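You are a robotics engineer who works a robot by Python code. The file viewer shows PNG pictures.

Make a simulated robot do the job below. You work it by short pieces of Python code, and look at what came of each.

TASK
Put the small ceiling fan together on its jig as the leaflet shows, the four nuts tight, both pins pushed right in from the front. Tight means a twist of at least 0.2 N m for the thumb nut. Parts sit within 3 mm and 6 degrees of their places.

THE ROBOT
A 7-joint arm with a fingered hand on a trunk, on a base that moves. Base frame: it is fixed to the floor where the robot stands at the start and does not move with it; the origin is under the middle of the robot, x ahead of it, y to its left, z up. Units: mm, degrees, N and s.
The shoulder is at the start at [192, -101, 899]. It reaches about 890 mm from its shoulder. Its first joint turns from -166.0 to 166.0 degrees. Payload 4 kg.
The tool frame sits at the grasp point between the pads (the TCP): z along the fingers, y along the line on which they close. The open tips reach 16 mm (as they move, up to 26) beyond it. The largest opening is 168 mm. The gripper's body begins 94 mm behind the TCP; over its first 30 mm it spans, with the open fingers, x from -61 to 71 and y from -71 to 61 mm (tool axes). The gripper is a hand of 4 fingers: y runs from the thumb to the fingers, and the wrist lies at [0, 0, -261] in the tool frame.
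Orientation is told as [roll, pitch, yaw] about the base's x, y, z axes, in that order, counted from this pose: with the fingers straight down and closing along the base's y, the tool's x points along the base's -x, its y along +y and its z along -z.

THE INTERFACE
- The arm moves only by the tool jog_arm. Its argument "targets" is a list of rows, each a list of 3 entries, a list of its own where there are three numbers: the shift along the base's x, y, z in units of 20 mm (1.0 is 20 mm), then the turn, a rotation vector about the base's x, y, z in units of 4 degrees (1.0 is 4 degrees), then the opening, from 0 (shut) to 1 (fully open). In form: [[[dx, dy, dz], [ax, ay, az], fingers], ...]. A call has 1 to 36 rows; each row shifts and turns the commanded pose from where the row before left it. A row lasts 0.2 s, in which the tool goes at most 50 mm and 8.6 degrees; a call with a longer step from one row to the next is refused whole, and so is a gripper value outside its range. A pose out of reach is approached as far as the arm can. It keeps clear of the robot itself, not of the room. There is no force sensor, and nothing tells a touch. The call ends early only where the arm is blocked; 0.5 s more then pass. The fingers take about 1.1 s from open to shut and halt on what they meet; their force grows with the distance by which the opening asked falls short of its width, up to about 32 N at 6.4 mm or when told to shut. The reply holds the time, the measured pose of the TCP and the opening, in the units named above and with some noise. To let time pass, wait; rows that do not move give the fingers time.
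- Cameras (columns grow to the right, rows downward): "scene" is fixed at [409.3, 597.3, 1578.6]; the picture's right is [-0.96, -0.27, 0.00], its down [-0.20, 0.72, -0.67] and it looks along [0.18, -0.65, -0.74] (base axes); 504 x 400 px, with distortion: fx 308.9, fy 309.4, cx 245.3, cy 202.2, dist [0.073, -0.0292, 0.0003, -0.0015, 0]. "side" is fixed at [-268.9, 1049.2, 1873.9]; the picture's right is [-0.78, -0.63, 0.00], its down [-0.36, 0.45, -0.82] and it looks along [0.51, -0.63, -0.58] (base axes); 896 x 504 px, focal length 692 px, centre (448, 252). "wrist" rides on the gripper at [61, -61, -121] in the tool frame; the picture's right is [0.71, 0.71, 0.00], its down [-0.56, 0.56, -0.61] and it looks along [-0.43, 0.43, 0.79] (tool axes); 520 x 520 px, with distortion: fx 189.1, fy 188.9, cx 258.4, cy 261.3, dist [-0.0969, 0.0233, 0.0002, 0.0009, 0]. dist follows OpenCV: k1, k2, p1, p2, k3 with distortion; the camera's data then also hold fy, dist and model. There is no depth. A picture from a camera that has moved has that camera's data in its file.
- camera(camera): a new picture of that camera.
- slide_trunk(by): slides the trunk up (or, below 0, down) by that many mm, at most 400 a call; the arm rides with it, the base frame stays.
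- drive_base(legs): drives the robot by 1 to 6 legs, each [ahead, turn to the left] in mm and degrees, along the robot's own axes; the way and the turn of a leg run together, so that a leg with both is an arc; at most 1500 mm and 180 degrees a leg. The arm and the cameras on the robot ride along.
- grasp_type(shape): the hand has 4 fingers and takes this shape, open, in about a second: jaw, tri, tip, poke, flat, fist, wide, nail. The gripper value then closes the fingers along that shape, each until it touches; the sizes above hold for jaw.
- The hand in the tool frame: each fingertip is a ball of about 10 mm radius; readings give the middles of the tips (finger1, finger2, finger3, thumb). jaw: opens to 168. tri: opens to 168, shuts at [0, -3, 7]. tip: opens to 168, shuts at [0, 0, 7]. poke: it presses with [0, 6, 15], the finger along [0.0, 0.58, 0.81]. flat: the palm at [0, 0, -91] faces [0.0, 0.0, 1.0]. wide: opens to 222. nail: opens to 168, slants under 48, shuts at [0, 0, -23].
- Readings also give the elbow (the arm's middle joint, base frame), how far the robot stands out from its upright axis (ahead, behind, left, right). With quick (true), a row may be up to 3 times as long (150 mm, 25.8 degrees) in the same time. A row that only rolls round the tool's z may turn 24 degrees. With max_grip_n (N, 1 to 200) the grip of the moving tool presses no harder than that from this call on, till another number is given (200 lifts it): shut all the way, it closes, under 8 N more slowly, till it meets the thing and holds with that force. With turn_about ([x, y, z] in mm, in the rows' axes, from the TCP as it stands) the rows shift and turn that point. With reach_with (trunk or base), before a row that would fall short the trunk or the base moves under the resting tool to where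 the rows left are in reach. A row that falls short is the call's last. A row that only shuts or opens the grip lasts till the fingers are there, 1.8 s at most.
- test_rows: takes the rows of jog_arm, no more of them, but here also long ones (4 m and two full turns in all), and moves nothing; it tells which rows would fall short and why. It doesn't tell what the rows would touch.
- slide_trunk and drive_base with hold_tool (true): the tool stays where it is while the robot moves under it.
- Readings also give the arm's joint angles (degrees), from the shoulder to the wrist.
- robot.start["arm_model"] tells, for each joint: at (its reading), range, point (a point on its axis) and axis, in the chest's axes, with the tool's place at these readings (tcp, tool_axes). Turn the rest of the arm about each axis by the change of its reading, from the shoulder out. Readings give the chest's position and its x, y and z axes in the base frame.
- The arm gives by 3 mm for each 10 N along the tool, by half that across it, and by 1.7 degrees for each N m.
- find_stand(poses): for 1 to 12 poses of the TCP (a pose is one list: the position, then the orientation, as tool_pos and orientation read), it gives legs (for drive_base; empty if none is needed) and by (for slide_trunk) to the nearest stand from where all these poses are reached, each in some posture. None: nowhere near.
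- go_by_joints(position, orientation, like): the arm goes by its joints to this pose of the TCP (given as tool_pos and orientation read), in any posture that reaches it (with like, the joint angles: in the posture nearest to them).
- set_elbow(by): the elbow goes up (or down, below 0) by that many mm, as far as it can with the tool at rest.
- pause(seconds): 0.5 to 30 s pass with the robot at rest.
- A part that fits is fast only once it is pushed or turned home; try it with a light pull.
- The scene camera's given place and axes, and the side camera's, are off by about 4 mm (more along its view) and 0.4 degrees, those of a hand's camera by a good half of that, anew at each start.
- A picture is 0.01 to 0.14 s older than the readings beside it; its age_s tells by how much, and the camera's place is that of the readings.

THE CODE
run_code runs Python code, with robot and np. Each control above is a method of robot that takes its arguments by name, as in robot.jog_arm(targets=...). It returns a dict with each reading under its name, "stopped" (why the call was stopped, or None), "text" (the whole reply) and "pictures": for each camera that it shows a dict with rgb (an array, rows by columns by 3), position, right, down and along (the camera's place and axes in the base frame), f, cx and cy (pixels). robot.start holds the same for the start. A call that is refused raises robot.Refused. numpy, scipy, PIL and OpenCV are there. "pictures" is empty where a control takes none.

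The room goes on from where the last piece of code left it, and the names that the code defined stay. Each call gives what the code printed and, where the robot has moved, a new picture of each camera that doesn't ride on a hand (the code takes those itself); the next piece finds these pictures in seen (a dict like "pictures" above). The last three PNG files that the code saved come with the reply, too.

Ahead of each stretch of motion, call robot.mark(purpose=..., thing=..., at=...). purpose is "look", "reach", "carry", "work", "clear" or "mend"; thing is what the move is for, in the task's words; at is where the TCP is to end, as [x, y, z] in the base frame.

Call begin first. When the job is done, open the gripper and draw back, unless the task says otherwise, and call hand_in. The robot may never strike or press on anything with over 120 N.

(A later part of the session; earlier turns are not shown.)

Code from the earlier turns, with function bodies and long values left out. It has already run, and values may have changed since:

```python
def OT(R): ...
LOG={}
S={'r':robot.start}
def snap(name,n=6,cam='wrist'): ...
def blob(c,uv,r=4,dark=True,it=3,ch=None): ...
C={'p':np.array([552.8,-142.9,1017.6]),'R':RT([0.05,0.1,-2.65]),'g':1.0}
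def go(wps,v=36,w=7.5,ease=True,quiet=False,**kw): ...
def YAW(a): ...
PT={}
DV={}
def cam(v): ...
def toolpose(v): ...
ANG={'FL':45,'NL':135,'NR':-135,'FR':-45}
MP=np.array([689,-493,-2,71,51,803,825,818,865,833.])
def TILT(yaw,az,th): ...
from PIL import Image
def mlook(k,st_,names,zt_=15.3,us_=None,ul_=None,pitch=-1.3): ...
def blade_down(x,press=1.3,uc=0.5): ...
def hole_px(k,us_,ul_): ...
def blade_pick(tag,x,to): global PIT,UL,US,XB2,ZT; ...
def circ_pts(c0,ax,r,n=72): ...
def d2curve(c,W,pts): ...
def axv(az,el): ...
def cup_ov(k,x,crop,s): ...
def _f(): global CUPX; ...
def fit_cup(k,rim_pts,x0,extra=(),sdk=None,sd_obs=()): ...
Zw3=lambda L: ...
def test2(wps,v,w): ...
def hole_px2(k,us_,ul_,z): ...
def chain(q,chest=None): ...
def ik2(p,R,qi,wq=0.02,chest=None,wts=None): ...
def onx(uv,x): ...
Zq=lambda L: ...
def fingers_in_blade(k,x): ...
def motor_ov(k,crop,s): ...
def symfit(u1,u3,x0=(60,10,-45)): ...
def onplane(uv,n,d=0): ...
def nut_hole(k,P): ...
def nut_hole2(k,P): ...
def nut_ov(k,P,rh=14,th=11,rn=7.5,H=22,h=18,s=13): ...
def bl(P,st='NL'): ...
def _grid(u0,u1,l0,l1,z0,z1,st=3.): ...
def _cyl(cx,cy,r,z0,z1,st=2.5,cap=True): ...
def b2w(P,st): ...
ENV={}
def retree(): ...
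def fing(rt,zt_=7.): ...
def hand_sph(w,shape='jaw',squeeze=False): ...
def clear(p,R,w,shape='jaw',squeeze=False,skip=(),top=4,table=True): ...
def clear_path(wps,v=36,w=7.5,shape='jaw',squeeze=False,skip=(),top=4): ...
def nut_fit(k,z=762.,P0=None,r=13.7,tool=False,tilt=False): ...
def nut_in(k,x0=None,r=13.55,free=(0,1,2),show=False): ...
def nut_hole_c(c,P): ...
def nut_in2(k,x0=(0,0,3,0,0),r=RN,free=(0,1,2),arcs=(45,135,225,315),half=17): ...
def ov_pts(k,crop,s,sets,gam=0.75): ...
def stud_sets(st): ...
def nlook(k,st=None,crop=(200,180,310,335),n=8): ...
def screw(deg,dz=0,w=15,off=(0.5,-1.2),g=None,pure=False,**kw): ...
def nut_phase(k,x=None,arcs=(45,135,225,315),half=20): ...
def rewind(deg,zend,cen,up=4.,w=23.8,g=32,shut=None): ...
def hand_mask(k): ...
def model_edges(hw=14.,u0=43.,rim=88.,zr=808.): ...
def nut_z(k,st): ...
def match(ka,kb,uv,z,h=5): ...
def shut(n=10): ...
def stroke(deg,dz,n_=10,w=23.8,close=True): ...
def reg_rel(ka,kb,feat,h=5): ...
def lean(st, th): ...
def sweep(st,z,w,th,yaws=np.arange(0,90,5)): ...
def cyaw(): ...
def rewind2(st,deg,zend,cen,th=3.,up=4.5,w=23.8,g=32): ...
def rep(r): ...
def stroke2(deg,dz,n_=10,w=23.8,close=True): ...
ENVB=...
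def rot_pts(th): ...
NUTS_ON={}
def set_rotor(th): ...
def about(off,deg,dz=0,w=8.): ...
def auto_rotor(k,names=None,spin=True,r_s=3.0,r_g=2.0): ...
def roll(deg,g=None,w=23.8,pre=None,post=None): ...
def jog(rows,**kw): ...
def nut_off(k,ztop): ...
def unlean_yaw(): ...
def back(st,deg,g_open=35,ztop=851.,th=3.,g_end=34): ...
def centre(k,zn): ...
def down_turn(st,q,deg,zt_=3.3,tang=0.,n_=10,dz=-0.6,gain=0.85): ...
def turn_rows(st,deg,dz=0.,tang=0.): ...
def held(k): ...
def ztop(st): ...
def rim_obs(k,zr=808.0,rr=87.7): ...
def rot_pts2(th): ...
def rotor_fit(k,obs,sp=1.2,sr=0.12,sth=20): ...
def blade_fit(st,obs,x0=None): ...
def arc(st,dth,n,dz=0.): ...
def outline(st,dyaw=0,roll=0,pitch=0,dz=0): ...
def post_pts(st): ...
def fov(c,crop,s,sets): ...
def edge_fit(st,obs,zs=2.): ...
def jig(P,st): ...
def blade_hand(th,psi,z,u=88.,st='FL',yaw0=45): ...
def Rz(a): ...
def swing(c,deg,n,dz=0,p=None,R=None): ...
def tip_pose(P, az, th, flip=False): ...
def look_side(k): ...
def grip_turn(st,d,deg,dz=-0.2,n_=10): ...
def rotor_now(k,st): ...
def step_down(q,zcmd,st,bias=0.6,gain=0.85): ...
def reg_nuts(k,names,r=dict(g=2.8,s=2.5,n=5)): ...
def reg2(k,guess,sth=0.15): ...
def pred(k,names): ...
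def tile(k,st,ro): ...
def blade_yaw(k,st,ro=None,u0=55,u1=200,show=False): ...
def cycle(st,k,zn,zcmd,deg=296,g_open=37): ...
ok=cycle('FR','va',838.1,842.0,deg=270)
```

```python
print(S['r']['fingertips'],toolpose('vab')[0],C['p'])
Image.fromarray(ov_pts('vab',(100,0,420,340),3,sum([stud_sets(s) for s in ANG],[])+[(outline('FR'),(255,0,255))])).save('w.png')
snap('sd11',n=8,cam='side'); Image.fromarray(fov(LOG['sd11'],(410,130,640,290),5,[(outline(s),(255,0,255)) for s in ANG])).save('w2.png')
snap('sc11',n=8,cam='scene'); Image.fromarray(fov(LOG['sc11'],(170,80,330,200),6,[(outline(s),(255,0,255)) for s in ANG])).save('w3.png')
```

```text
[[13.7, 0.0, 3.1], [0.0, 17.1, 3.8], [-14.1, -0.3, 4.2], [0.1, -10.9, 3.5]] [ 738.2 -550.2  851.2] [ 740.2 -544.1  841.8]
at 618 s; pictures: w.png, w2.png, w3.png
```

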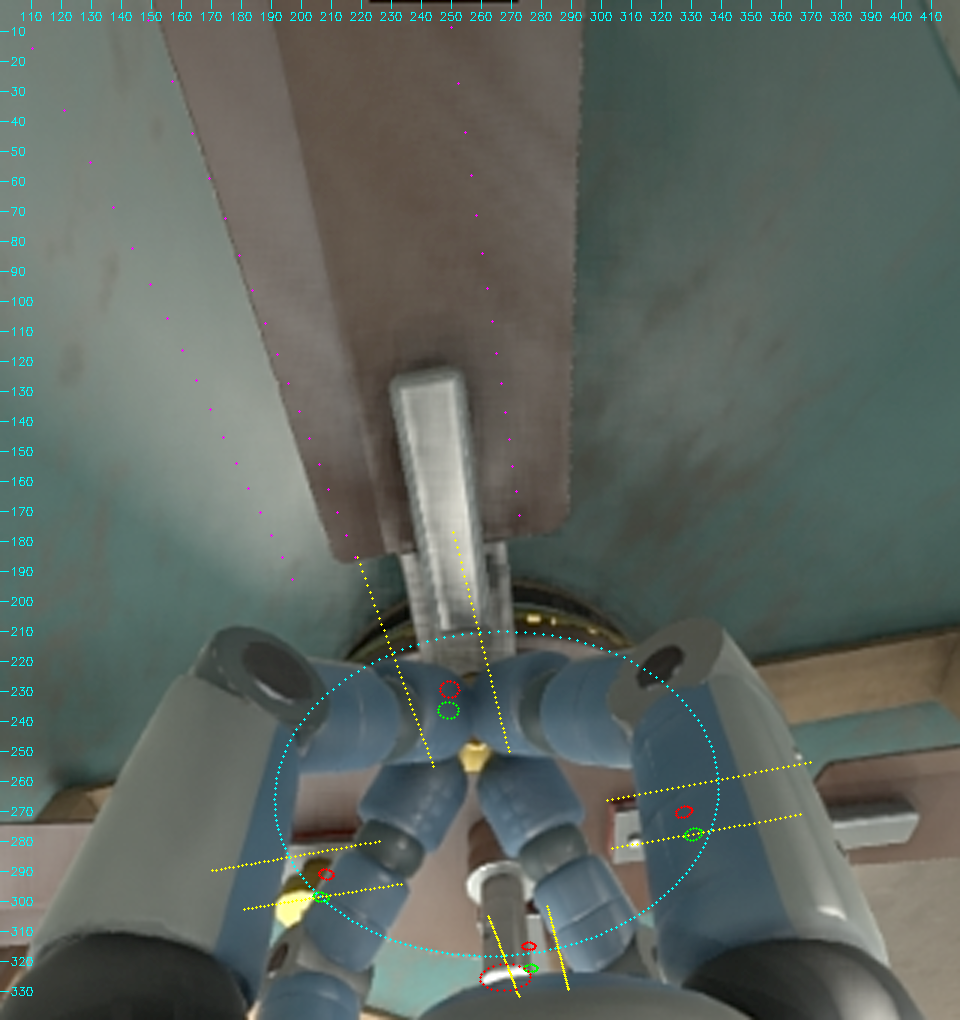

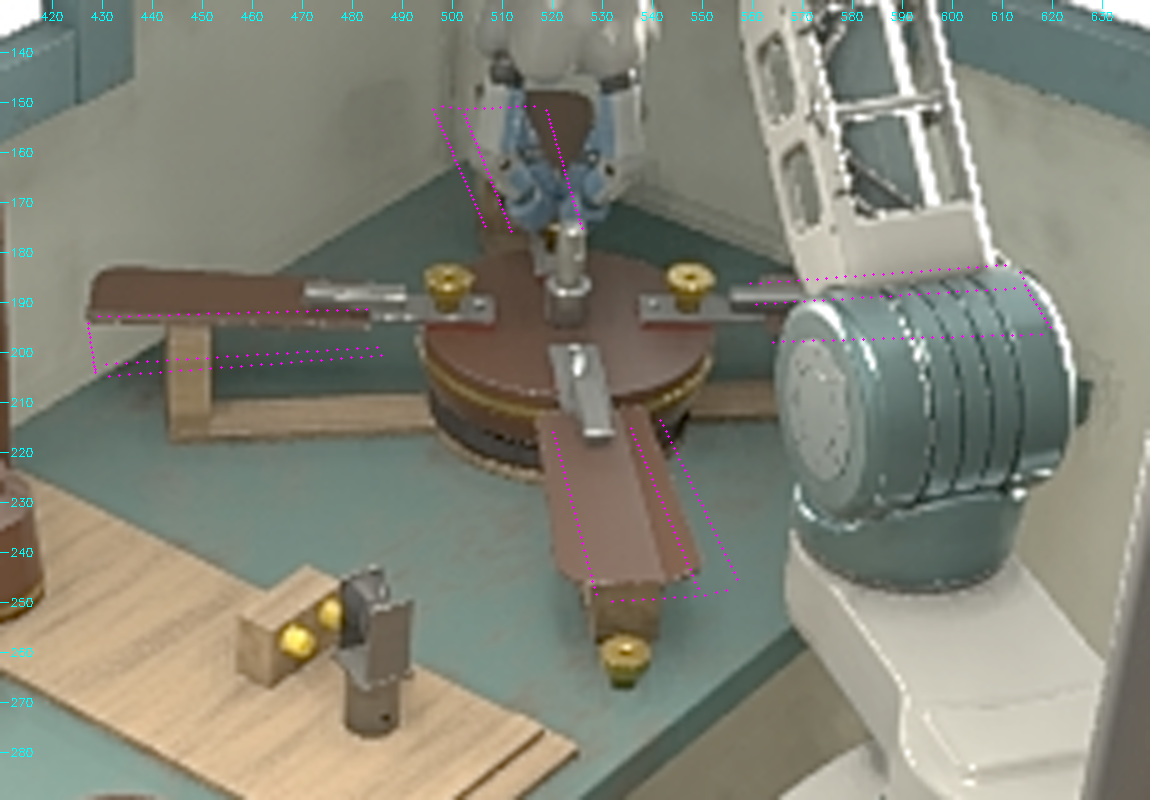

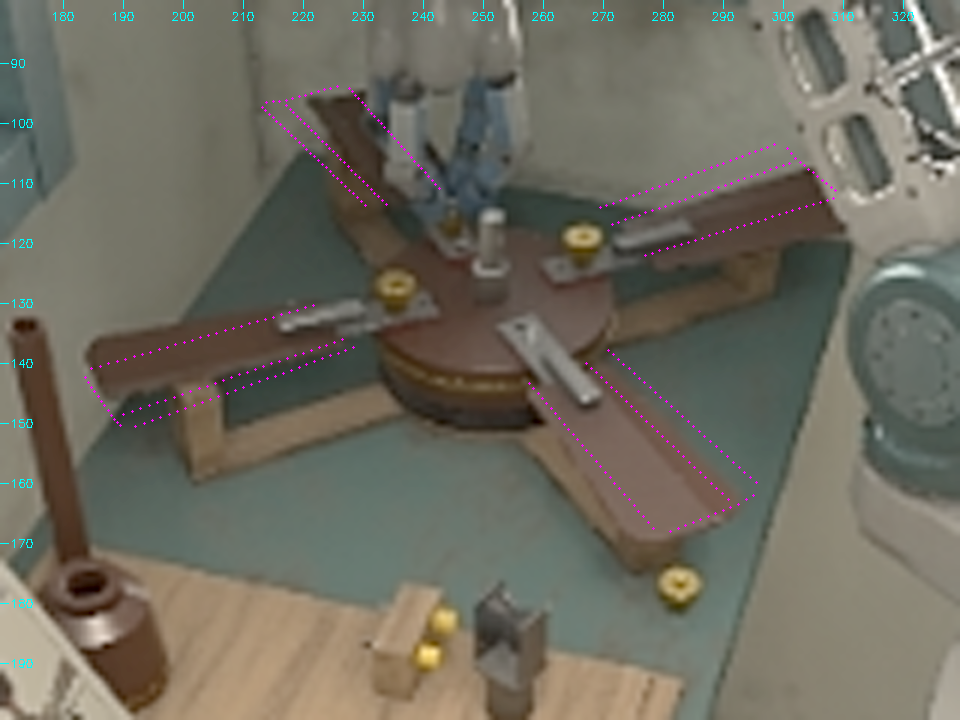

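```python
robot.mark(purpose='mend',thing='thumb nut',at=[737.5,-549,851])
go([dict(p=[737.5,-548.5,850.5],g=42)],20,8)
snap('w0',n=8); DV['w0']=np.zeros(6)
set_rotor(-5.0)
q,ph=centre('w0',837.5)
Image.fromarray(ov_pts('w0',(100,0,420,340),3,sum([stud_sets(s) for s in ANG],[])+[(outline('FR'),(255,0,255))])).save('w.png')
print(blade_yaw('w0','FR'))
```

```text
t 618.7 pos [738.9, -548.6, 851.7] ori [2.5, -1.5, 76.4] err [ 1.4 -0.1  1.2] [-0.1 -0.  -0.6] w 40.3 q [34.0, -2.0, 36.0, 72.7, -1.8, 74.2, 160.7] cz 978.7
w0 nut in tool [1.2, 3.8, 15.5] (z by pose 15.0, by size 16.4) world [733.7, -548.9, 837.0] rotor -7.3 phase (-2.5, 0.16)
(np.float64(-2.7), np.float64(-3.4), 28, 26)
at 619 s; pictures: scene, side, w.png
```

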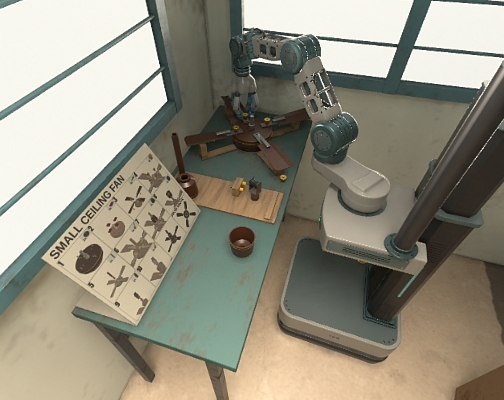

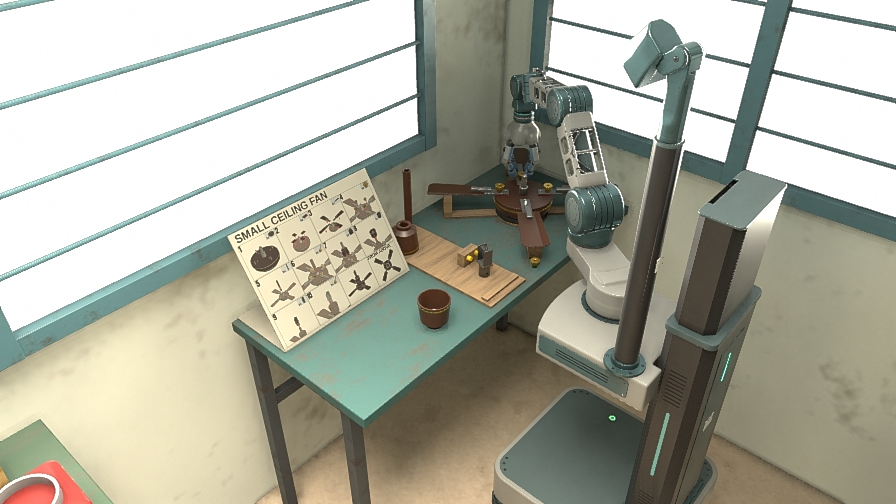

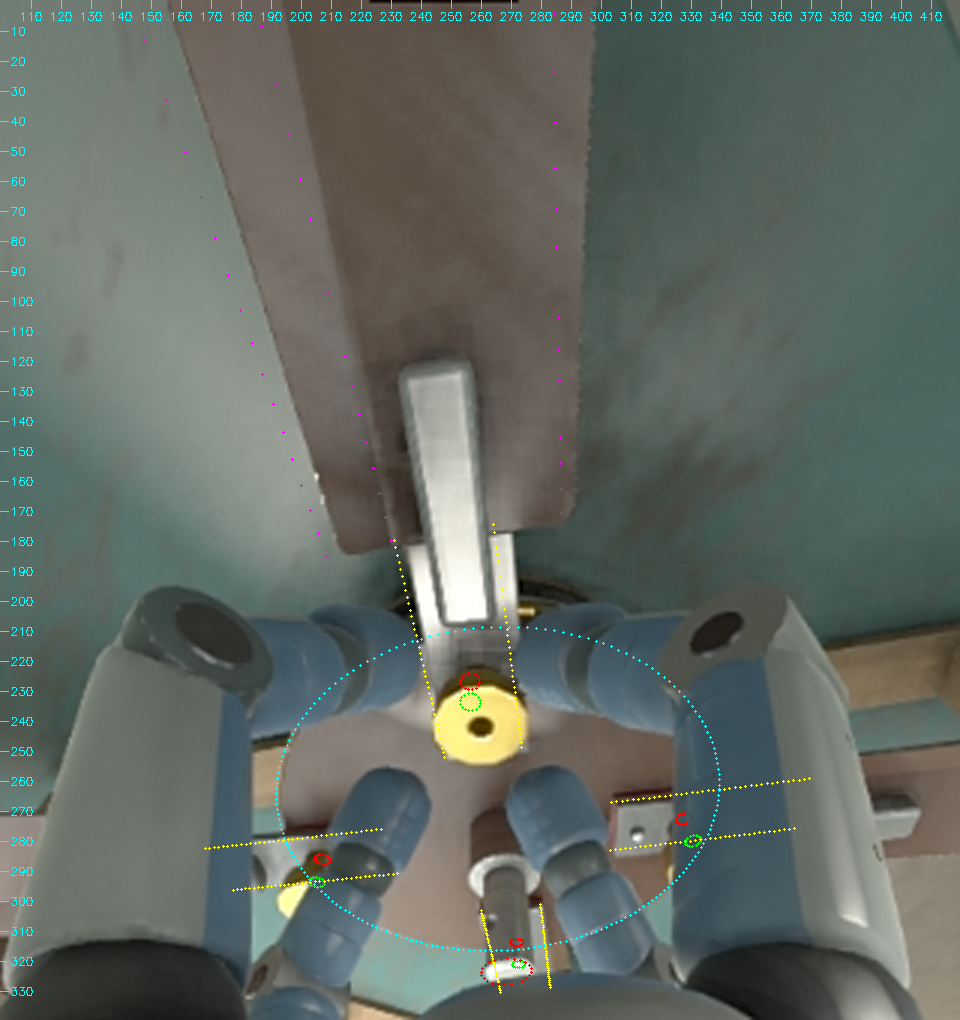

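```python
c=cam('w0'); obs={'nFR':blob(c,(259.8,241.5),r=5,dark=True),'gNR':blob(c,(312,278),r=2.8,dark=False),'spin':(269.0,323.3)}
print(obs); th=rotor_fit('w0',obs); set_rotor(th); print(blade_yaw('w0','FR'))
Image.fromarray(ov_pts('w0',(100,0,420,340),3,sum([stud_sets(s) for s in ANG],[])+[(outline('FR'),(255,0,255))])).save('w.png')
snap('sd12',n=8,cam='side'); Image.fromarray(fov(LOG['sd12'],(410,130,640,290),5,[(outline(s),(255,0,255)) for s in ANG])).save('w2.png')
snap('sc12',n=8,cam='scene'); Image.fromarray(fov(LOG['sc12'],(170,80,330,200),6,[(outline(s),(255,0,255)) for s in ANG])).save('w3.png')
```

```text
{'nFR': array([259.8, 241.7]), 'gNR': array([312.1, 278.9]), 'spin': (269.0, 323.3)}
rotor w0 [1.2, -0.27, 0.01, 0.01, -0.05, -0.02, -6.64] [0.1, -0.2, -0.4, -0.3, 0.1, 0.6]
(np.float64(0.4), np.float64(-0.1), 28, 26)
at 619 s; pictures: w.png, w2.png, w3.png
```

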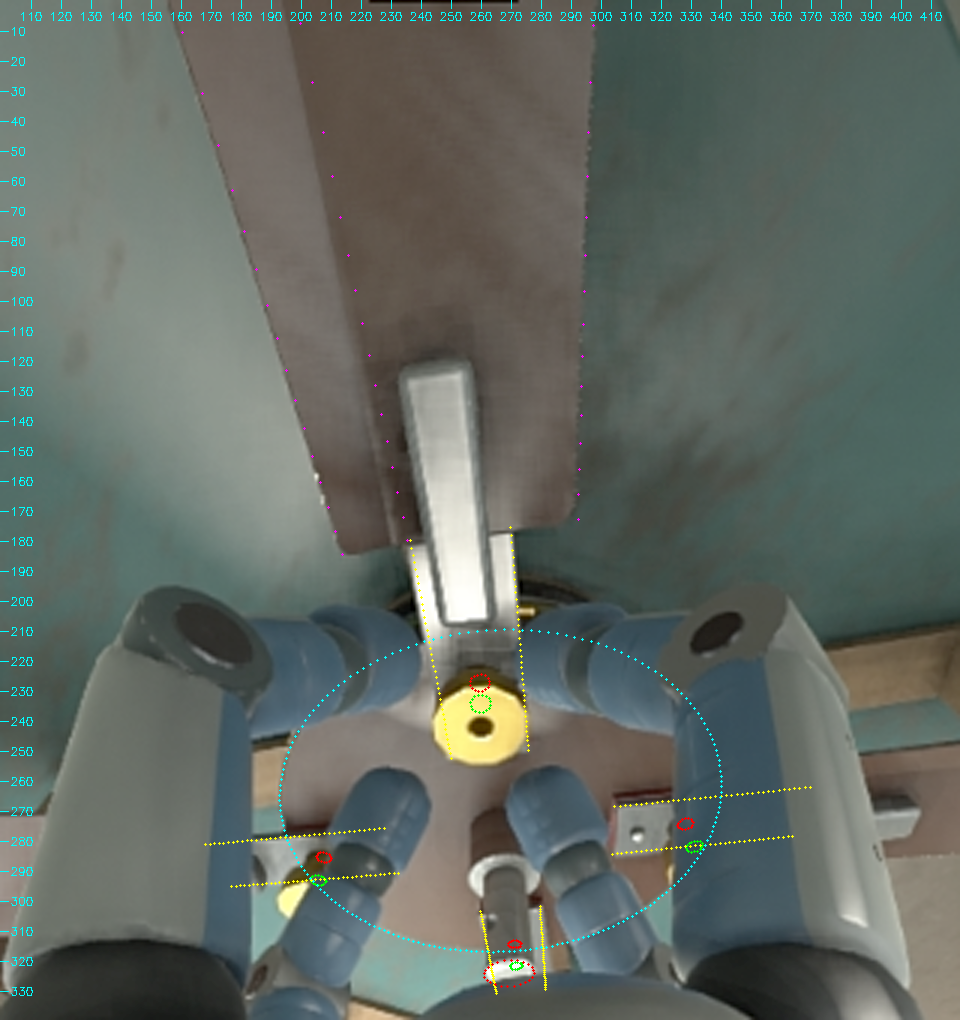

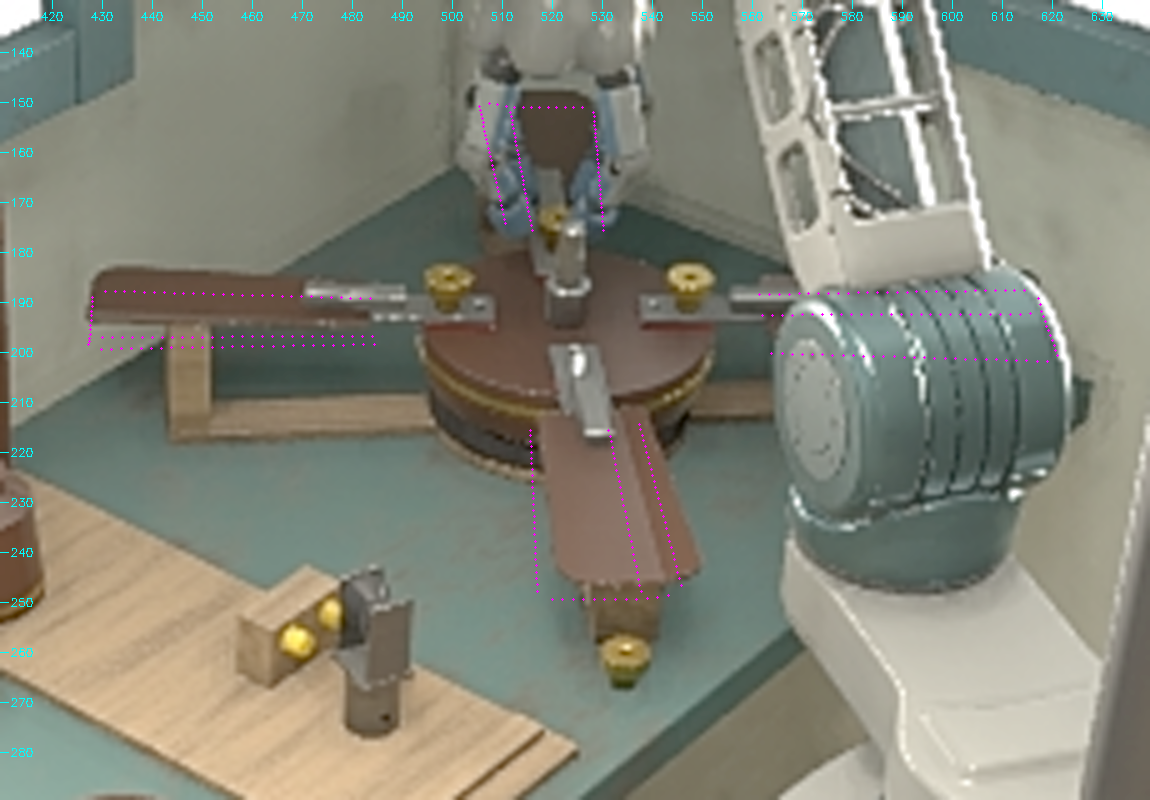

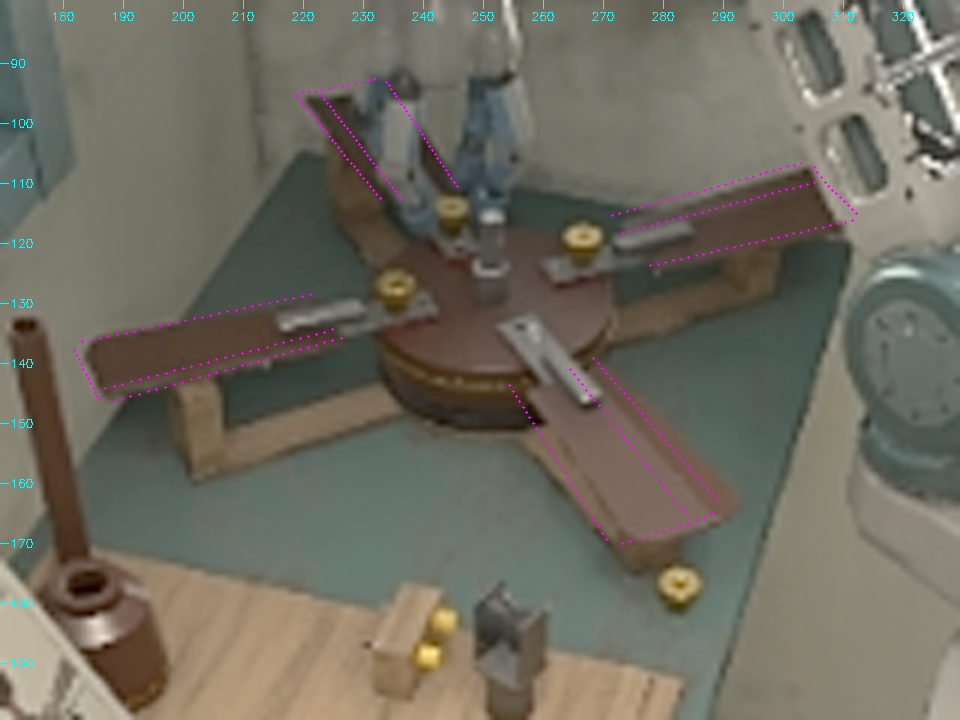

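```python
robot.mark(purpose='work',thing='thumb nut',at=[735.6,-550,840])
p_,R_=toolpose('w0'); e=p_-C['p']; print('actual-cmd',e)
Rn=lean('FR',3)@YAW(99); tgt=np.r_[PT['sFR'][:2],836.8]-Rn@[0,0,3.6]
print(tgt, clear(tgt,Rn,38,skip=('nutFR',)))
go([dict(p=tgt+[-0.6,0.6,8],R=lean('FR',3)@YAW(97),g=39),dict(p=tgt+[-0.6,0.6,0],R=Rn,g=38,v=5)],10,8)
q,ph=centre('w1',836.8)
```

```text
actual-cmd [ 2.1 -1.   1.8]
[ 735.8 -550.2  840.4] [(1.2, 'ribFR', 'f1'), (5.2, 'bladeFR', 'f1'), (11.9, 'motor', 'th'), (19.3, 'spindle', 'f3')]
t 620.2 pos [737.1, -548.8, 842.9] ori [1.6, -2.5, 98.3] err [1.9 0.8 2.5] [-0.1  0.1 -0.7] w 38.1 q [36.6, -5.1, 36.4, 74.0, -2.6, 72.4, 140.0] cz 978.7
w1 nut in tool [-2.0, 1.4, 5.2] (z by pose 5.6, by size 4.5) world [734.9, -548.2, 837.2] rotor -6.2 phase (-11.7, 0.17)
at 620 s; pictures: scene, side
```

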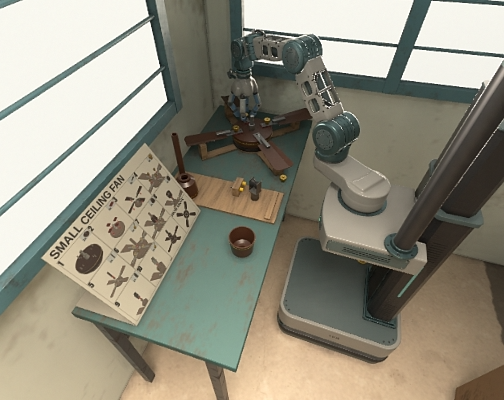

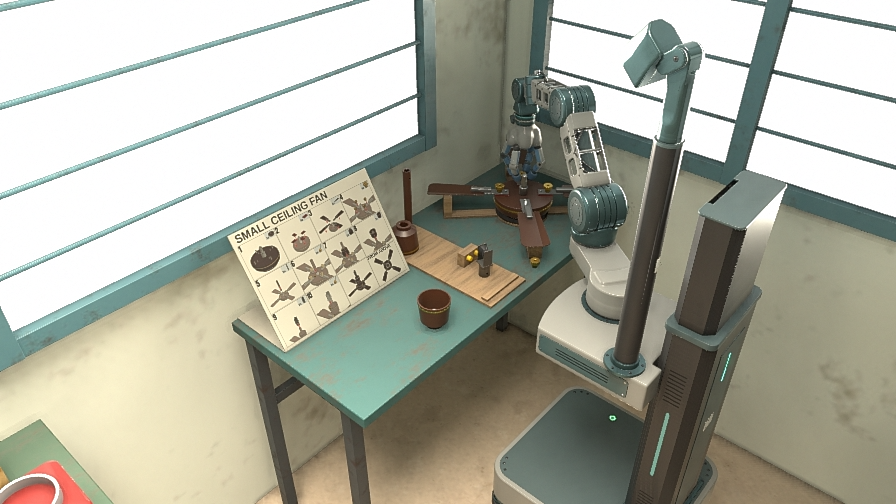

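```python
d=step_down(q,C['p'][2]-1.5,'FR',bias=0.0,gain=0.75)
G=C['g']; C['p']=C['p']+d; C['g']=0.
jog([[(d/20).tolist(),[0,0,0],G],[[0,0,0],[0,0,0],G],[[0,0,0],[0,0,0],0.]],max_grip_n=40)
held('w2')
jog(roll(-26,w=5.5),max_grip_n=40)
held('w3'); print(blade_yaw('w3','FR'),rotor_now('w3','FR'))
```

```text
step [-1.3, 1.3, -1.5] nut top will be at tool z 3.5
t 622.1 pos [734.9, -548.3, 839.4] ori [1.6, -2.4, 98.4] err [ 1.1 -0.   0.5] [-0.23, 0.09, -0.56] w 22.2 q [36.6, -5.2, 36.0, 75.2, -2.3, 71.6, 139.7]
w2 held ([-0.36, 0.3, 1.94, 0.0, 0.0], [255.2, 249.15], 0.17) phase (-12.8, 0.15) tool [ 733.7 -549.7  839.3] [[19.4, 1.0, 5.6], [0.1, 18.1, 5.5], [-19.1, 1.3, 5.5], [-0.5, -19.5, 6.1]]
t 623.5 pos [734.4, -548.7, 839.5] ori [2.3, -1.8, 73.5] err [ 0.6 -0.4  0.6] [0.04, -0.19, 0.53] w 21.9 q [32.7, 0.5, 35.7, 75.6, -3.1, 71.3, 163.4]
w3 held ([-0.92, 0.7, 3.29, 0.0, 0.0], [255.23, 249.18], 0.2) phase (12.9, 0.16) tool [ 734.  -549.1  840.5] [[19.4, 1.0, 5.6], [0.1, 18.1, 5.5], [-19.1, 1.3, 5.5], [-0.5, -19.5, 6.1]]
(np.float64(-0.3), np.float64(-1.0), 27, 24) -6.9
at 624 s; pictures: scene, side
```

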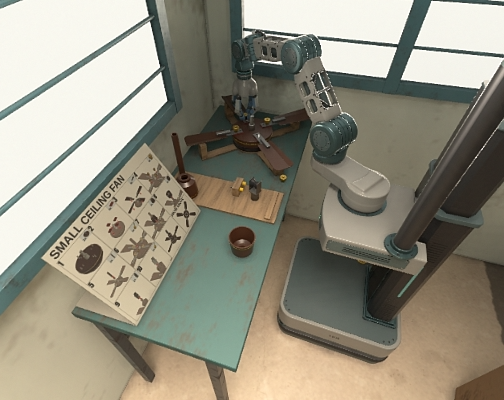

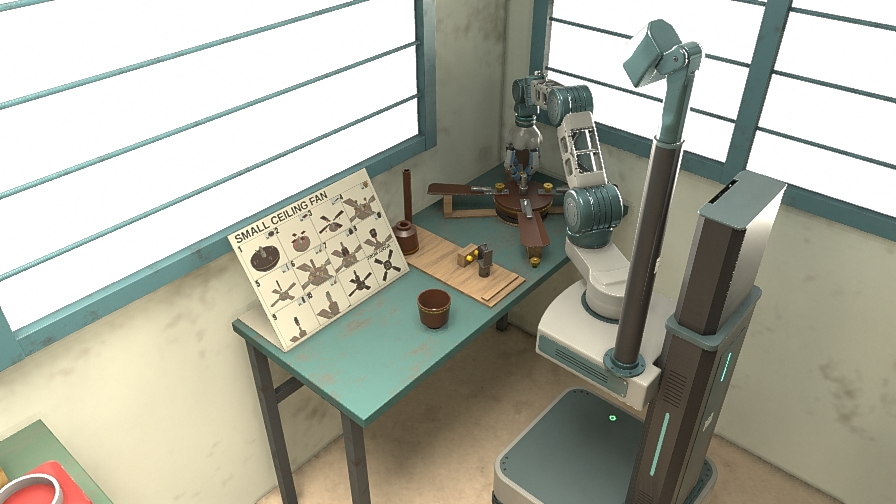

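```python
NUTS_ON['FR']=836.8; set_rotor(-6.7)
def skew_env(st,dy):
    h=PT['h'+st]
    for n in ('blade','rib'):
        P=b2w(ENVB[n],st); ENV[n+st]=(P-h)@Rz(dy).T+h
    retree()
skew_env('NL',2.6)
PD=np.array([508,-285.8,758.])
res=[]
for th in (0,10,15,20,25,30,35,40):
  for az in (range(60,260,10) if th else [0]):
    for yw in range(0,180,5):
        R=TILT(yw,az,th)
        if abs(R[2,1])>np.sin(np.radians(3)): continue   # pinch axis horizontal
        p=PD-R@[0,0,7.]
        a=clear(p,R,38,'tip',False,skip=('nutD',),top=2); b=clear(p,R,22,'tip',True,skip=('nutD',),top=2)
        res.append((min(a[0][0],b[0][0]),min(a[1][0],b[1][0]),th,az,yw,a,b))
res.sort(key=lambda r:-r[0])
for r in res[:14]: print(r)
print([r for r in res if r[2]==0][:4])
```

```text
(5.5, 6.6, 40, 180, 0, [(5.5, 'postNL', 'th'), (6.6, 'table', 'f2')], [(6.2, 'bladeNL', 'f3'), (6.6, 'table', 'f2')])
(3.9, 6.1, 35, 180, 0, [(5.0, 'postNL', 'th'), (6.1, 'table', 'f2')], [(3.9, 'bladeNL', 'f3'), (6.1, 'table', 'f2')])
(3.2, 4.7, 35, 180, 5, [(3.2, 'postNL', 'th'), (4.7, 'table', 'f2')], [(5.1, 'table', 'f2'), (6.5, 'bladeNL', 'f3')])
(2.5, 5.1, 35, 170, 175, [(4.7, 'table', 'th'), (8.2, 'postNL', 'f2')], [(2.5, 'bladeNL', 'f1'), (5.1, 'table', 'th')])
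(2.3, 5.7, 30, 180, 0, [(4.5, 'postNL', 'th'), (5.7, 'table', 'f2')], [(2.3, 'bladeNL', 'f3'), (5.7, 'table', 'f2')])
(2.1, 4.5, 30, 180, 5, [(2.1, 'postNL', 'th'), (4.5, 'table', 'f2')], [(4.8, 'table', 'f2'), (5.2, 'bladeNL', 'f3')])
(1.7, 3.5, 15, 170, 0, [(1.7, 'postNL', 'th'), (3.5, 'table', 'f2')], [(2.1, 'bladeNL', 'f3'), (3.7, 'postNL', 'th')])
(1.7, 6.6, 40, 170, 170, [(6.6, 'table', 'f2'), (9.8, 'postNL', 'f2')], [(1.7, 'bladeNL', 'f1'), (6.6, 'table', 'f2')])
(1.4, 4.7, 35, 190, 5, [(1.4, 'postNL', 'th'), (4.7, 'table', 'th')], [(5.0, 'bladeNL', 'f3'), (5.0, 'postNL', 'th')])
(1.3, 5.3, 25, 180, 0, [(3.6, 'postNL', 'th'), (5.3, 'table', 'f2')], [(1.3, 'bladeNL', 'f3'), (5.3, 'table', 'f2')])
(1.1, 5.0, 20, 180, 0, [(2.5, 'postNL', 'th'), (5.0, 'table', 'f2')], [(1.1, 'bladeNL', 'f3'), (5.0, 'postNL', 'th')])
(1.1, 4.3, 25, 180, 5, [(1.1, 'postNL', 'th'), (4.3, 'table', 'f2')], [(3.9, 'postNL', 'th'), (4.3, 'bladeNL', 'f3')])
(0.9, 3.2, 15, 180, 0, [(1.3, 'postNL', 'th'), (4.8, 'table', 'f2')], [(0.9, 'bladeNL', 'f3'), (3.2, 'postNL', 'th')])
(0.8, 4.8, 30, 170, 175, [(4.5, 'table', 'th'), (7.8, 'postNL', 'f2')], [(0.8, 'bladeNL', 'f1'), (4.8, 'table', 'th')])
[(-3.3, -0.2, 0, 0, 175, [(-1.3, 'bladeNL', 'f2'), (-0.2, 'postNL', 'f2')], [(-3.3, 'bladeNL', 'f2'), (-0.2, 'postNL', 'f2')]), (-6.1, -4.0, 0, 0, 0, [(-4.2, 'bladeNL', 'th'), (-4.0, 'postNL', 'th')], [(-6.1, 'bladeNL', 'th'), (-3.9, 'postNL', 'th')]), (-6.1, 2.5, 0, 0, 100, [(-3.3, 'bladeNL', 'th'), (4.5, 'table', 'f2')], [(-6.1, 'bladeNL', 'th'), (2.5, 'postNL', 'f1')]), (-6.2, 3.5, 0, 0, 170, [(0.6, 'bladeNL', 'f1'), (3.6, 'postNL', 'f2')], [(-6.2, 'bladeNL', 'f1'), (3.5, 'postNL', 'f2')])]
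at 624 s; pictures: none, as the robot has not moved
```

```python
res=[]
for th in (35,40,45,50,55):
  for az in range(165,200,5):
    for dyw in (-4,0,4):
        R=TILT(az-180+dyw,az,th); p=PD-R@[0,0,7.]
        a=clear(p,R,36,'tip',False,skip=('nutD',),top=3); b=clear(p,R,22,'tip',True,skip=('nutD',),top=3)
        res.append((min(a[0][0],b[0][0]),th,az,dyw,a,b))
res.sort(key=lambda r:-r[0])
for r in res[:8]: print(r)
RD=TILT(-2,178,42); pD=PD-RD@[0,0,7.]
pN=np.r_[PT['sNL'][:2],838.3]-RD@[0,0,7.]
print(pD,OT(RD),pN,clear(pN,RD,22,'tip',True),clear(pN,RD,38,'tip',False))
P_=lambda p,R:[float(v) for v in np.r_[p,OT(R)]]
print(robot.find_stand(poses=[P_(pD,RD),P_(pD+[-30,20,10],RD),P_(pN,RD)])['text'])
```

```text
(7.3, 50, 165, 0, [(7.3, 'table', 'f2'), (12.4, 'postNL', 'th'), (29.6, 'bladeNL', 'f3')], [(7.3, 'table', 'f2'), (11.8, 'bladeNL', 'f3'), (16.1, 'postNL', 'th')])
(7.3, 50, 170, 0, [(7.3, 'table', 'f2'), (10.4, 'postNL', 'th'), (28.7, 'bladeNL', 'f3')], [(7.3, 'table', 'f2'), (11.8, 'bladeNL', 'f3'), (14.6, 'postNL', 'th')])
(7.3, 50, 175, 0, [(7.3, 'table', 'f2'), (8.5, 'postNL', 'th'), (28.0, 'bladeNL', 'f3')], [(7.3, 'table', 'f2'), (11.9, 'bladeNL', 'f3'), (13.2, 'postNL', 'th')])
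(7.3, 55, 165, 0, [(7.3, 'table', 'f2'), (12.3, 'postNL', 'th'), (28.4, 'bladeNL', 'f3')], [(7.3, 'table', 'f2'), (16.0, 'postNL', 'th'), (17.0, 'bladeNL', 'f3')])
(7.3, 55, 170, 0, [(7.3, 'table', 'f2'), (10.4, 'postNL', 'th'), (27.5, 'bladeNL', 'f3')], [(7.3, 'table', 'f2'), (14.6, 'postNL', 'th'), (17.0, 'bladeNL', 'f3')])
(7.3, 55, 175, 0, [(7.3, 'table', 'f2'), (8.5, 'postNL', 'th'), (26.6, 'bladeNL', 'f3')], [(7.3, 'table', 'f2'), (13.2, 'postNL', 'th'), (16.9, 'bladeNL', 'f3')])
(7.1, 45, 175, 0, [(7.1, 'table', 'f2'), (8.5, 'postNL', 'th'), (29.7, 'bladeNL', 'f3')], [(7.1, 'table', 'f2'), (7.3, 'bladeNL', 'f3'), (13.2, 'postNL', 'th')])
(6.9, 50, 180, 0, [(6.9, 'postNL', 'th'), (7.3, 'table', 'f2'), (27.3, 'bladeNL', 'f3')], [(7.3, 'table', 'f2'), (11.3, 'postNL', 'th'), (12.4, 'bladeNL', 'f3')])
[ 503.3 -285.6  763.2] [ -0. -42.  -2.] [ 641.4 -436.6  843.5] [(10.1, 'ribNL', 'f2'), (13.6, 'bladeNL', 'th'), (19.6, 'motor', 'f2'), (22.4, 'table', 'f1')] [(10.1, 'ribNL', 'f2'), (13.7, 'bladeNL', 'th'), (18.3, 'table', 'f1'), (19.7, 'motor', 'th')]
legs: []
by: -300.0
at 624 s; pictures: scene, side
```

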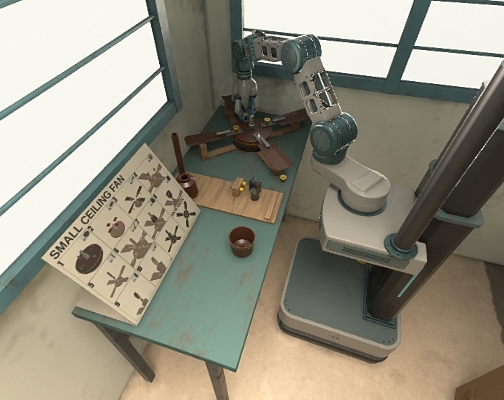

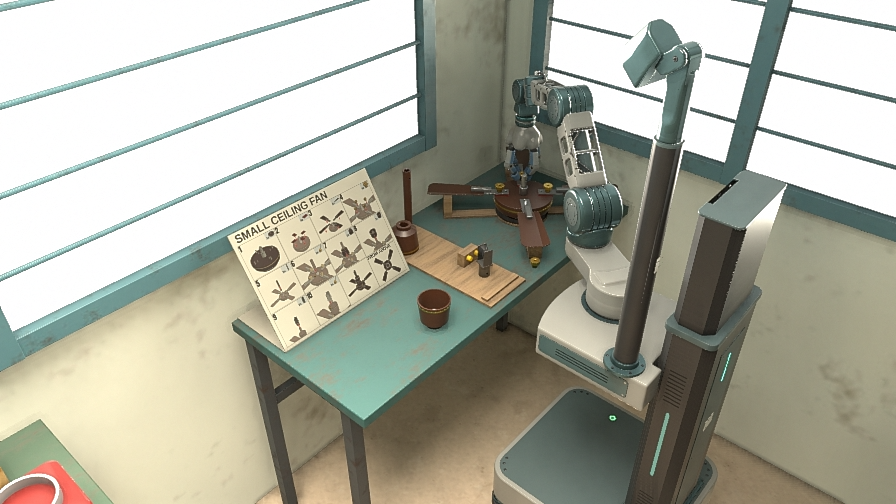

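```python
for k in ('w0','w1','w2','w3'):
    print(k,[(st,blade_yaw(k,st)) for st in ('FL','NR','FR')])
a=ov_pts('w0',(0,230,520,340),3,[(outline(s),(255,0,255)) for s in ('FL','NR')]+[(outline('FL',-4.3),(0,255,0))])
b=ov_pts('w2',(0,170,520,400),3,[(outline(s),(255,0,255)) for s in ('FL','NR')]+[(outline('FL',-4.3),(0,255,0))])
Image.fromarray(np.vstack([a,b])).save('w.png')
```

```text
w0 [('FL', (np.float64(-2.1), np.float64(-2.6), 9, 29)), ('NR', (np.float64(-0.5), np.float64(-0.7), 42, 33)), ('FR', (np.float64(0.5), np.float64(-0.0), 28, 26))]
w1 [('FL', (np.float64(-4.9), np.float64(-2.1), 35, 33)), ('NR', (np.float64(-1.0), np.float64(-6.0), 25, 0)), ('FR', (np.float64(0.9), np.float64(0.2), 24, 30))]
w2 [('FL', (np.float64(1.7), np.float64(-2.1), 39, 32)), ('NR', (np.float64(1.8), np.float64(-6.0), 29, 0)), ('FR', (np.float64(-0.1), np.float64(-0.7), 23, 29))]
w3 [('FL', (np.float64(-4.7), np.float64(-2.1), 12, 32)), ('NR', (np.float64(-2.5), np.float64(-2.1), 40, 39)), ('FR', (np.float64(-0.1), np.float64(-0.9), 27, 24))]
at 624 s; pictures: w.png
```

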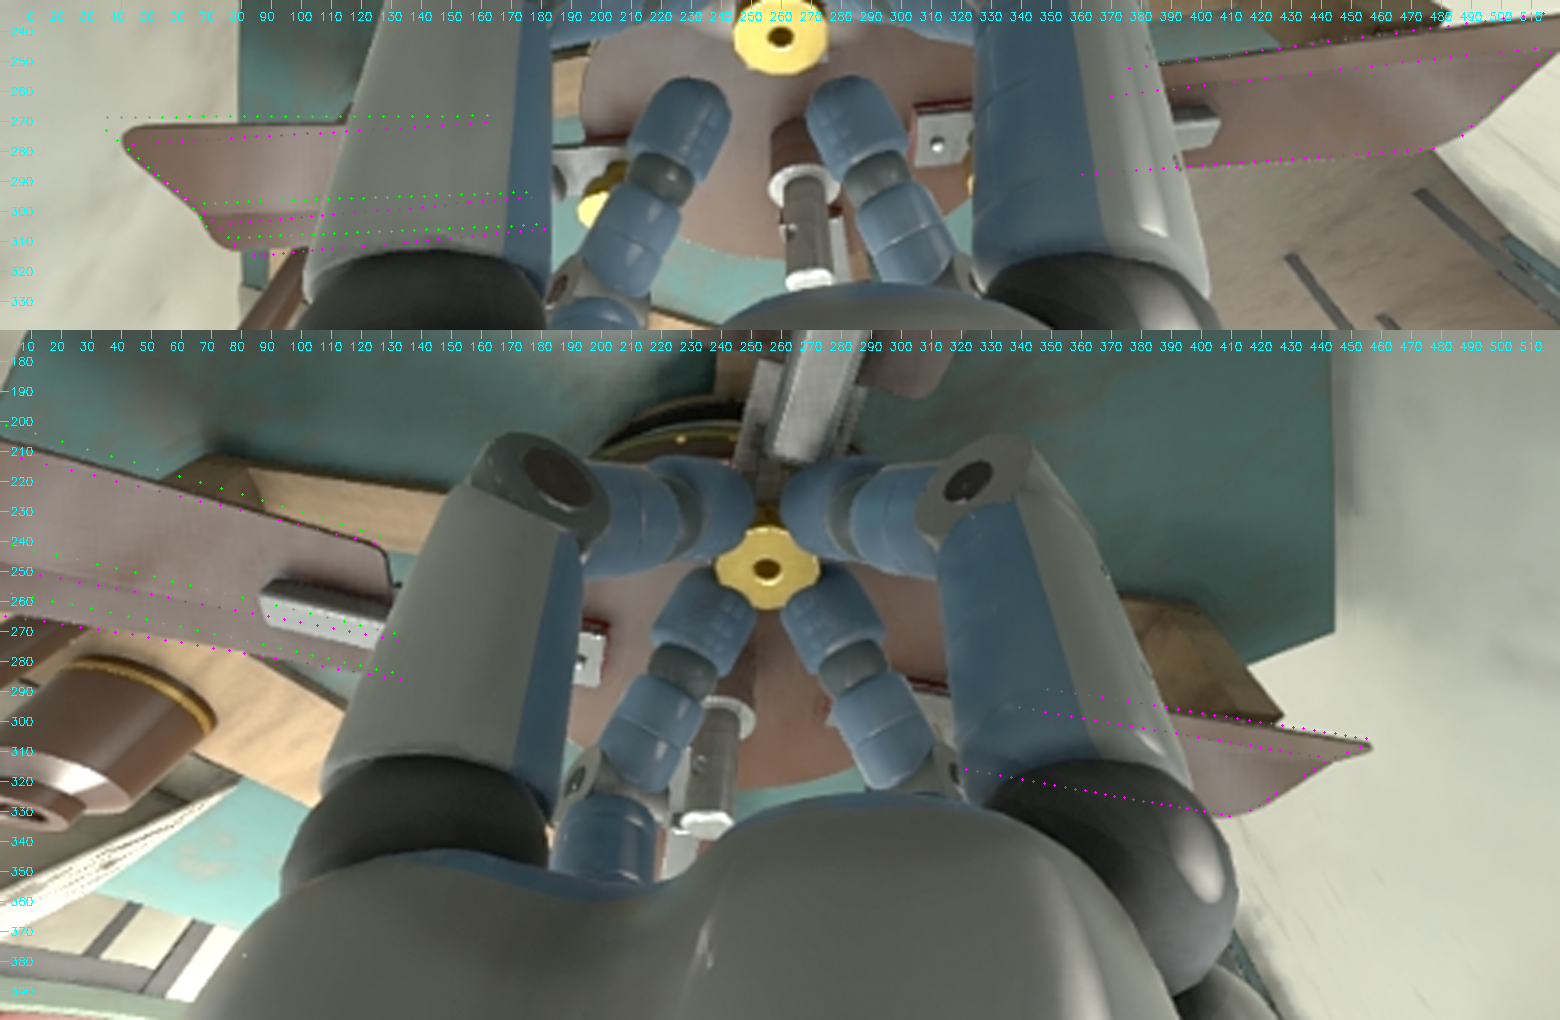

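```python
print(S['r']['text']); print(C)
res=[]
for th in (45,48,52):
  for az in range(140,180,5):
        R=TILT(az-180,az,th); p=PD-R@[0,0,7.]
        a=clear(p,R,36,'tip',False,skip=('nutD',),top=3); b=clear(p,R,22,'tip',True,skip=('nutD',),top=3)
        print(th,az,a,b)
```

```text
time_s: 623.5
tool_pos: [734.4, -548.7, 839.5]
orientation: [2.3, -1.8, 73.5]
grip_width: 21.9
shape: jaw
fingertips: [[19.4, 1.0, 5.6], [0.1, 18.1, 5.5], [-19.1, 1.3, 5.5], [-0.5, -19.5, 6.1]]
joint angles: [32.7, 0.5, 35.7, 75.6, -3.1, 71.3, 163.4]
elbow: [513.1, -398.9, 1173.5]
joints allow a turn about the tool's z of: [10.0, -360.0]
trunk travel left (down, up): [-463.0, 127.0]
robot x, y, heading: [168.6, -192.4, -2.7]
stands out: [653.0, 255.0, 267.0, 433.0]
chest position: [170.0, -193.9, 978.7]
chest axes: [[0.9989, -0.0465, -0.0002], [0.0465, 0.9989, 0.0003], [0.0002, -0.0003, 1.0]]
{'p': array([ 733.8, -548.3,  838.9]), 'R': array([[-0.3, -1. , -0. ],
       [-1. ,  0.3,  0. ],
       [-0. ,  0. , -1. ]]), 'g': 0.0}
45 140 [(7.1, 'table', 'f2'), (23.5, 'postNL', 'th'), (28.2, 'bladeNL', 'f2')] [(6.0, 'bladeNL', 'f3'), (7.1, 'table', 'f2'), (10.6, 'postNL', 'f3')]
45 145 [(7.1, 'table', 'f2'), (21.2, 'postNL', 'th'), (29.8, 'bladeNL', 'f2')] [(6.0, 'bladeNL', 'f3'), (7.1, 'table', 'f2'), (10.8, 'postNL', 'f3')]
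45 150 [(7.1, 'table', 'f2'), (18.9, 'postNL', 'th'), (30.6, 'bladeNL', 'th')] [(6.0, 'bladeNL', 'f3'), (7.1, 'table', 'f2'), (12.5, 'postNL', 'f3')]
45 155 [(7.1, 'table', 'f2'), (16.7, 'postNL', 'th'), (30.1, 'bladeNL', 'th')] [(6.0, 'bladeNL', 'f3'), (7.1, 'table', 'f2'), (15.4, 'postNL', 'f3')]
45 160 [(7.1, 'table', 'f2'), (14.5, 'postNL', 'th'), (29.7, 'bladeNL', 'th')] [(6.0, 'bladeNL', 'f3'), (7.1, 'table', 'f2'), (17.6, 'postNL', 'th')]
45 165 [(7.1, 'table', 'f2'), (12.4, 'postNL', 'th'), (29.8, 'bladeNL', 'th')] [(6.1, 'bladeNL', 'f3'), (7.1, 'table', 'f2'), (16.1, 'postNL', 'th')]
45 170 [(7.1, 'table', 'f2'), (10.4, 'postNL', 'th'), (30.0, 'bladeNL', 'th')] [(6.3, 'bladeNL', 'f3'), (7.1, 'table', 'f2'), (14.6, 'postNL', 'th')]
45 175 [(7.1, 'table', 'f2'), (8.5, 'postNL', 'th'), (29.7, 'bladeNL', 'f3')] [(7.1, 'table', 'f2'), (7.3, 'bladeNL', 'f3'), (13.2, 'postNL', 'th')]
48 140 [(7.3, 'table', 'f2'), (23.1, 'postNL', 'th'), (29.9, 'bladeNL', 'f2')] [(7.3, 'table', 'f2'), (9.6, 'bladeNL', 'f3'), (13.0, 'postNL', 'f3')]
48 145 [(7.3, 'table', 'f2'), (20.9, 'postNL', 'th'), (31.2, 'bladeNL', 'f2')] [(7.3, 'table', 'f2'), (9.6, 'bladeNL', 'f3'), (13.1, 'postNL', 'f3')]
48 150 [(7.3, 'table', 'f2'), (18.7, 'postNL', 'th'), (32.0, 'bladeNL', 'f3')] [(7.3, 'table', 'f2'), (9.6, 'bladeNL', 'f3'), (14.6, 'postNL', 'f3')]
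48 155 [(7.3, 'table', 'f2'), (16.6, 'postNL', 'th'), (31.5, 'bladeNL', 'f3')] [(7.3, 'table', 'f2'), (9.6, 'bladeNL', 'f3'), (17.1, 'postNL', 'f3')]
48 160 [(7.3, 'table', 'f2'), (14.5, 'postNL', 'th'), (30.9, 'bladeNL', 'f3')] [(7.3, 'table', 'f2'), (9.6, 'bladeNL', 'f3'), (17.6, 'postNL', 'th')]
48 165 [(7.3, 'table', 'f2'), (12.4, 'postNL', 'th'), (30.1, 'bladeNL', 'f3')] [(7.3, 'table', 'f2'), (9.7, 'bladeNL', 'f3'), (16.1, 'postNL', 'th')]
48 170 [(7.3, 'table', 'f2'), (10.4, 'postNL', 'th'), (29.3, 'bladeNL', 'f3')] [(7.3, 'table', 'f2'), (9.6, 'bladeNL', 'f3'), (14.6, 'postNL', 'th')]
48 175 [(7.3, 'table', 'f2'), (8.5, 'postNL', 'th'), (28.7, 'bladeNL', 'f3')] [(7.3, 'table', 'f2'), (9.9, 'bladeNL', 'f3'), (13.2, 'postNL', 'th')]
52 140 [(7.3, 'table', 'f2'), (22.7, 'postNL', 'th'), (31.8, 'bladeNL', 'f2')] [(7.3, 'table', 'f2'), (14.0, 'bladeNL', 'f3'), (17.0, 'postNL', 'f3')]
52 145 [(7.3, 'table', 'f2'), (20.5, 'postNL', 'th'), (31.9, 'bladeNL', 'f3')] [(7.3, 'table', 'f2'), (14.0, 'bladeNL', 'f3'), (17.1, 'postNL', 'f3')]
52 150 [(7.3, 'table', 'f2'), (18.3, 'postNL', 'th'), (31.4, 'bladeNL', 'f3')] [(7.3, 'table', 'f2'), (14.0, 'bladeNL', 'f3'), (18.1, 'postNL', 'f3')]
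52 155 [(7.3, 'table', 'f2'), (16.3, 'postNL', 'th'), (30.8, 'bladeNL', 'f3')] [(7.3, 'table', 'f2'), (14.0, 'bladeNL', 'f3'), (18.9, 'postNL', 'th')]
52 160 [(7.3, 'table', 'f2'), (14.3, 'postNL', 'th'), (29.9, 'bladeNL', 'f3')] [(7.3, 'table', 'f2'), (14.0, 'bladeNL', 'f3'), (17.5, 'postNL', 'th')]
52 165 [(7.3, 'table', 'f2'), (12.4, 'postNL', 'th'), (29.0, 'bladeNL', 'f3')] [(7.3, 'table', 'f2'), (13.9, 'bladeNL', 'f3'), (16.1, 'postNL', 'th')]
52 170 [(7.3, 'table', 'f2'), (10.4, 'postNL', 'th'), (28.2, 'bladeNL', 'f3')] [(7.3, 'table', 'f2'), (14.0, 'bladeNL', 'f3'), (14.6, 'postNL', 'th')]
52 175 [(7.3, 'table', 'f2'), (8.5, 'postNL', 'th'), (27.4, 'bladeNL', 'f3')] [(7.3, 'table', 'f2'), (13.2, 'postNL', 'th'), (14.0, 'bladeNL', 'f3')]
at 624 s; pictures: none, as the robot has not moved
```

```python
RD=TILT(170,170,48); pD=PD-RD@[0,0,7.]
ca=np.array(S['r']['chest axes'],float).T; cp=np.array(S['r']['chest position'],float)
RN_=TILT(180,180,48); pN=np.r_[PT['sNL'][:2],838.3]-RN_@[0,0,7.]
for back_ in (180,220,260,300):
    ch=(cp-ca[:,0]*back_,ca)
    for nm,p,R in (('pre',pD-RD[:,2]*45+[0,0,-10],RD),('D',pD,RD),('N',pN,RN_)):
        q,e=ik2(p,R,[30,-5,10,120,0,20,70],chest=ch); print(back_,nm,np.round(q).tolist(),round(e,1))
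for az in (170,180,190,200):
    R=TILT(az,az,48); p=np.r_[PT['sNL'][:2],838.3]-R@[0,0,7.]; print(az,clear(p,R,22,'tip',True),clear(p,R,38,'tip',False))
```

```text
180 pre [76.0, -119.0, 20.0, 147.0, 37.0, -18.0, 141.0] 0.1
180 D [66.0, -105.0, 25.0, 147.0, 36.0, -25.0, 142.0] 0.1
180 N [38.0, -7.0, 16.0, 127.0, -24.0, -6.0, 64.0] 0.0
220 pre [64.0, -102.0, 19.0, 147.0, 34.0, -20.0, 138.0] 0.1
220 D [53.0, -86.0, 24.0, 147.0, 32.0, -28.0, 135.0] 0.1
220 N [35.0, -6.0, 22.0, 118.0, -22.0, -3.0, 67.0] 0.0
260 pre [52.0, -83.0, 19.0, 147.0, 31.0, -23.0, 132.0] 0.1
260 D [39.0, -61.0, 23.0, 147.0, 25.0, -31.0, 125.0] 0.1
260 N [32.0, -6.0, 27.0, 109.0, -21.0, -0.0, 70.0] 0.0
300 pre [37.0, -58.0, 18.0, 147.0, 23.0, -27.0, 121.0] 0.1
300 D [9.0, -4.0, 21.0, 147.0, 2.0, -36.0, 92.0] 0.0
300 N [30.0, -6.0, 34.0, 98.0, -20.0, 4.0, 72.0] 0.0
170 [(12.0, 'ribNL', 'th'), (13.5, 'bladeNL', 'f3'), (14.7, 'postNL', 'f3'), (15.3, 'table', 'f3')] [(8.2, 'table', 'f3'), (12.6, 'ribNL', 'th'), (15.0, 'bladeNL', 'f2'), (20.1, 'motor', 'f2')]
180 [(9.5, 'ribNL', 'th'), (14.1, 'bladeNL', 'f2'), (15.3, 'table', 'f3'), (20.2, 'motor', 'f2')] [(8.2, 'table', 'f3'), (9.5, 'ribNL', 'th'), (14.3, 'bladeNL', 'f2'), (20.1, 'motor', 'f2')]
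190 [(7.6, 'ribNL', 'th'), (14.1, 'bladeNL', 'th'), (15.3, 'table', 'f3'), (20.1, 'motor', 'f2')] [(6.3, 'ribNL', 'th'), (8.2, 'table', 'f3'), (14.2, 'bladeNL', 'th'), (20.2, 'motor', 'f2')]
200 [(6.2, 'ribNL', 'th'), (14.1, 'bladeNL', 'f2'), (15.3, 'table', 'f3'), (18.0, 'motor', 'f3')] [(4.2, 'ribNL', 'th'), (8.2, 'table', 'f3'), (14.1, 'bladeNL', 'th'), (20.2, 'motor', 'f2')]
at 624 s; pictures: none, as the robot has not moved
```

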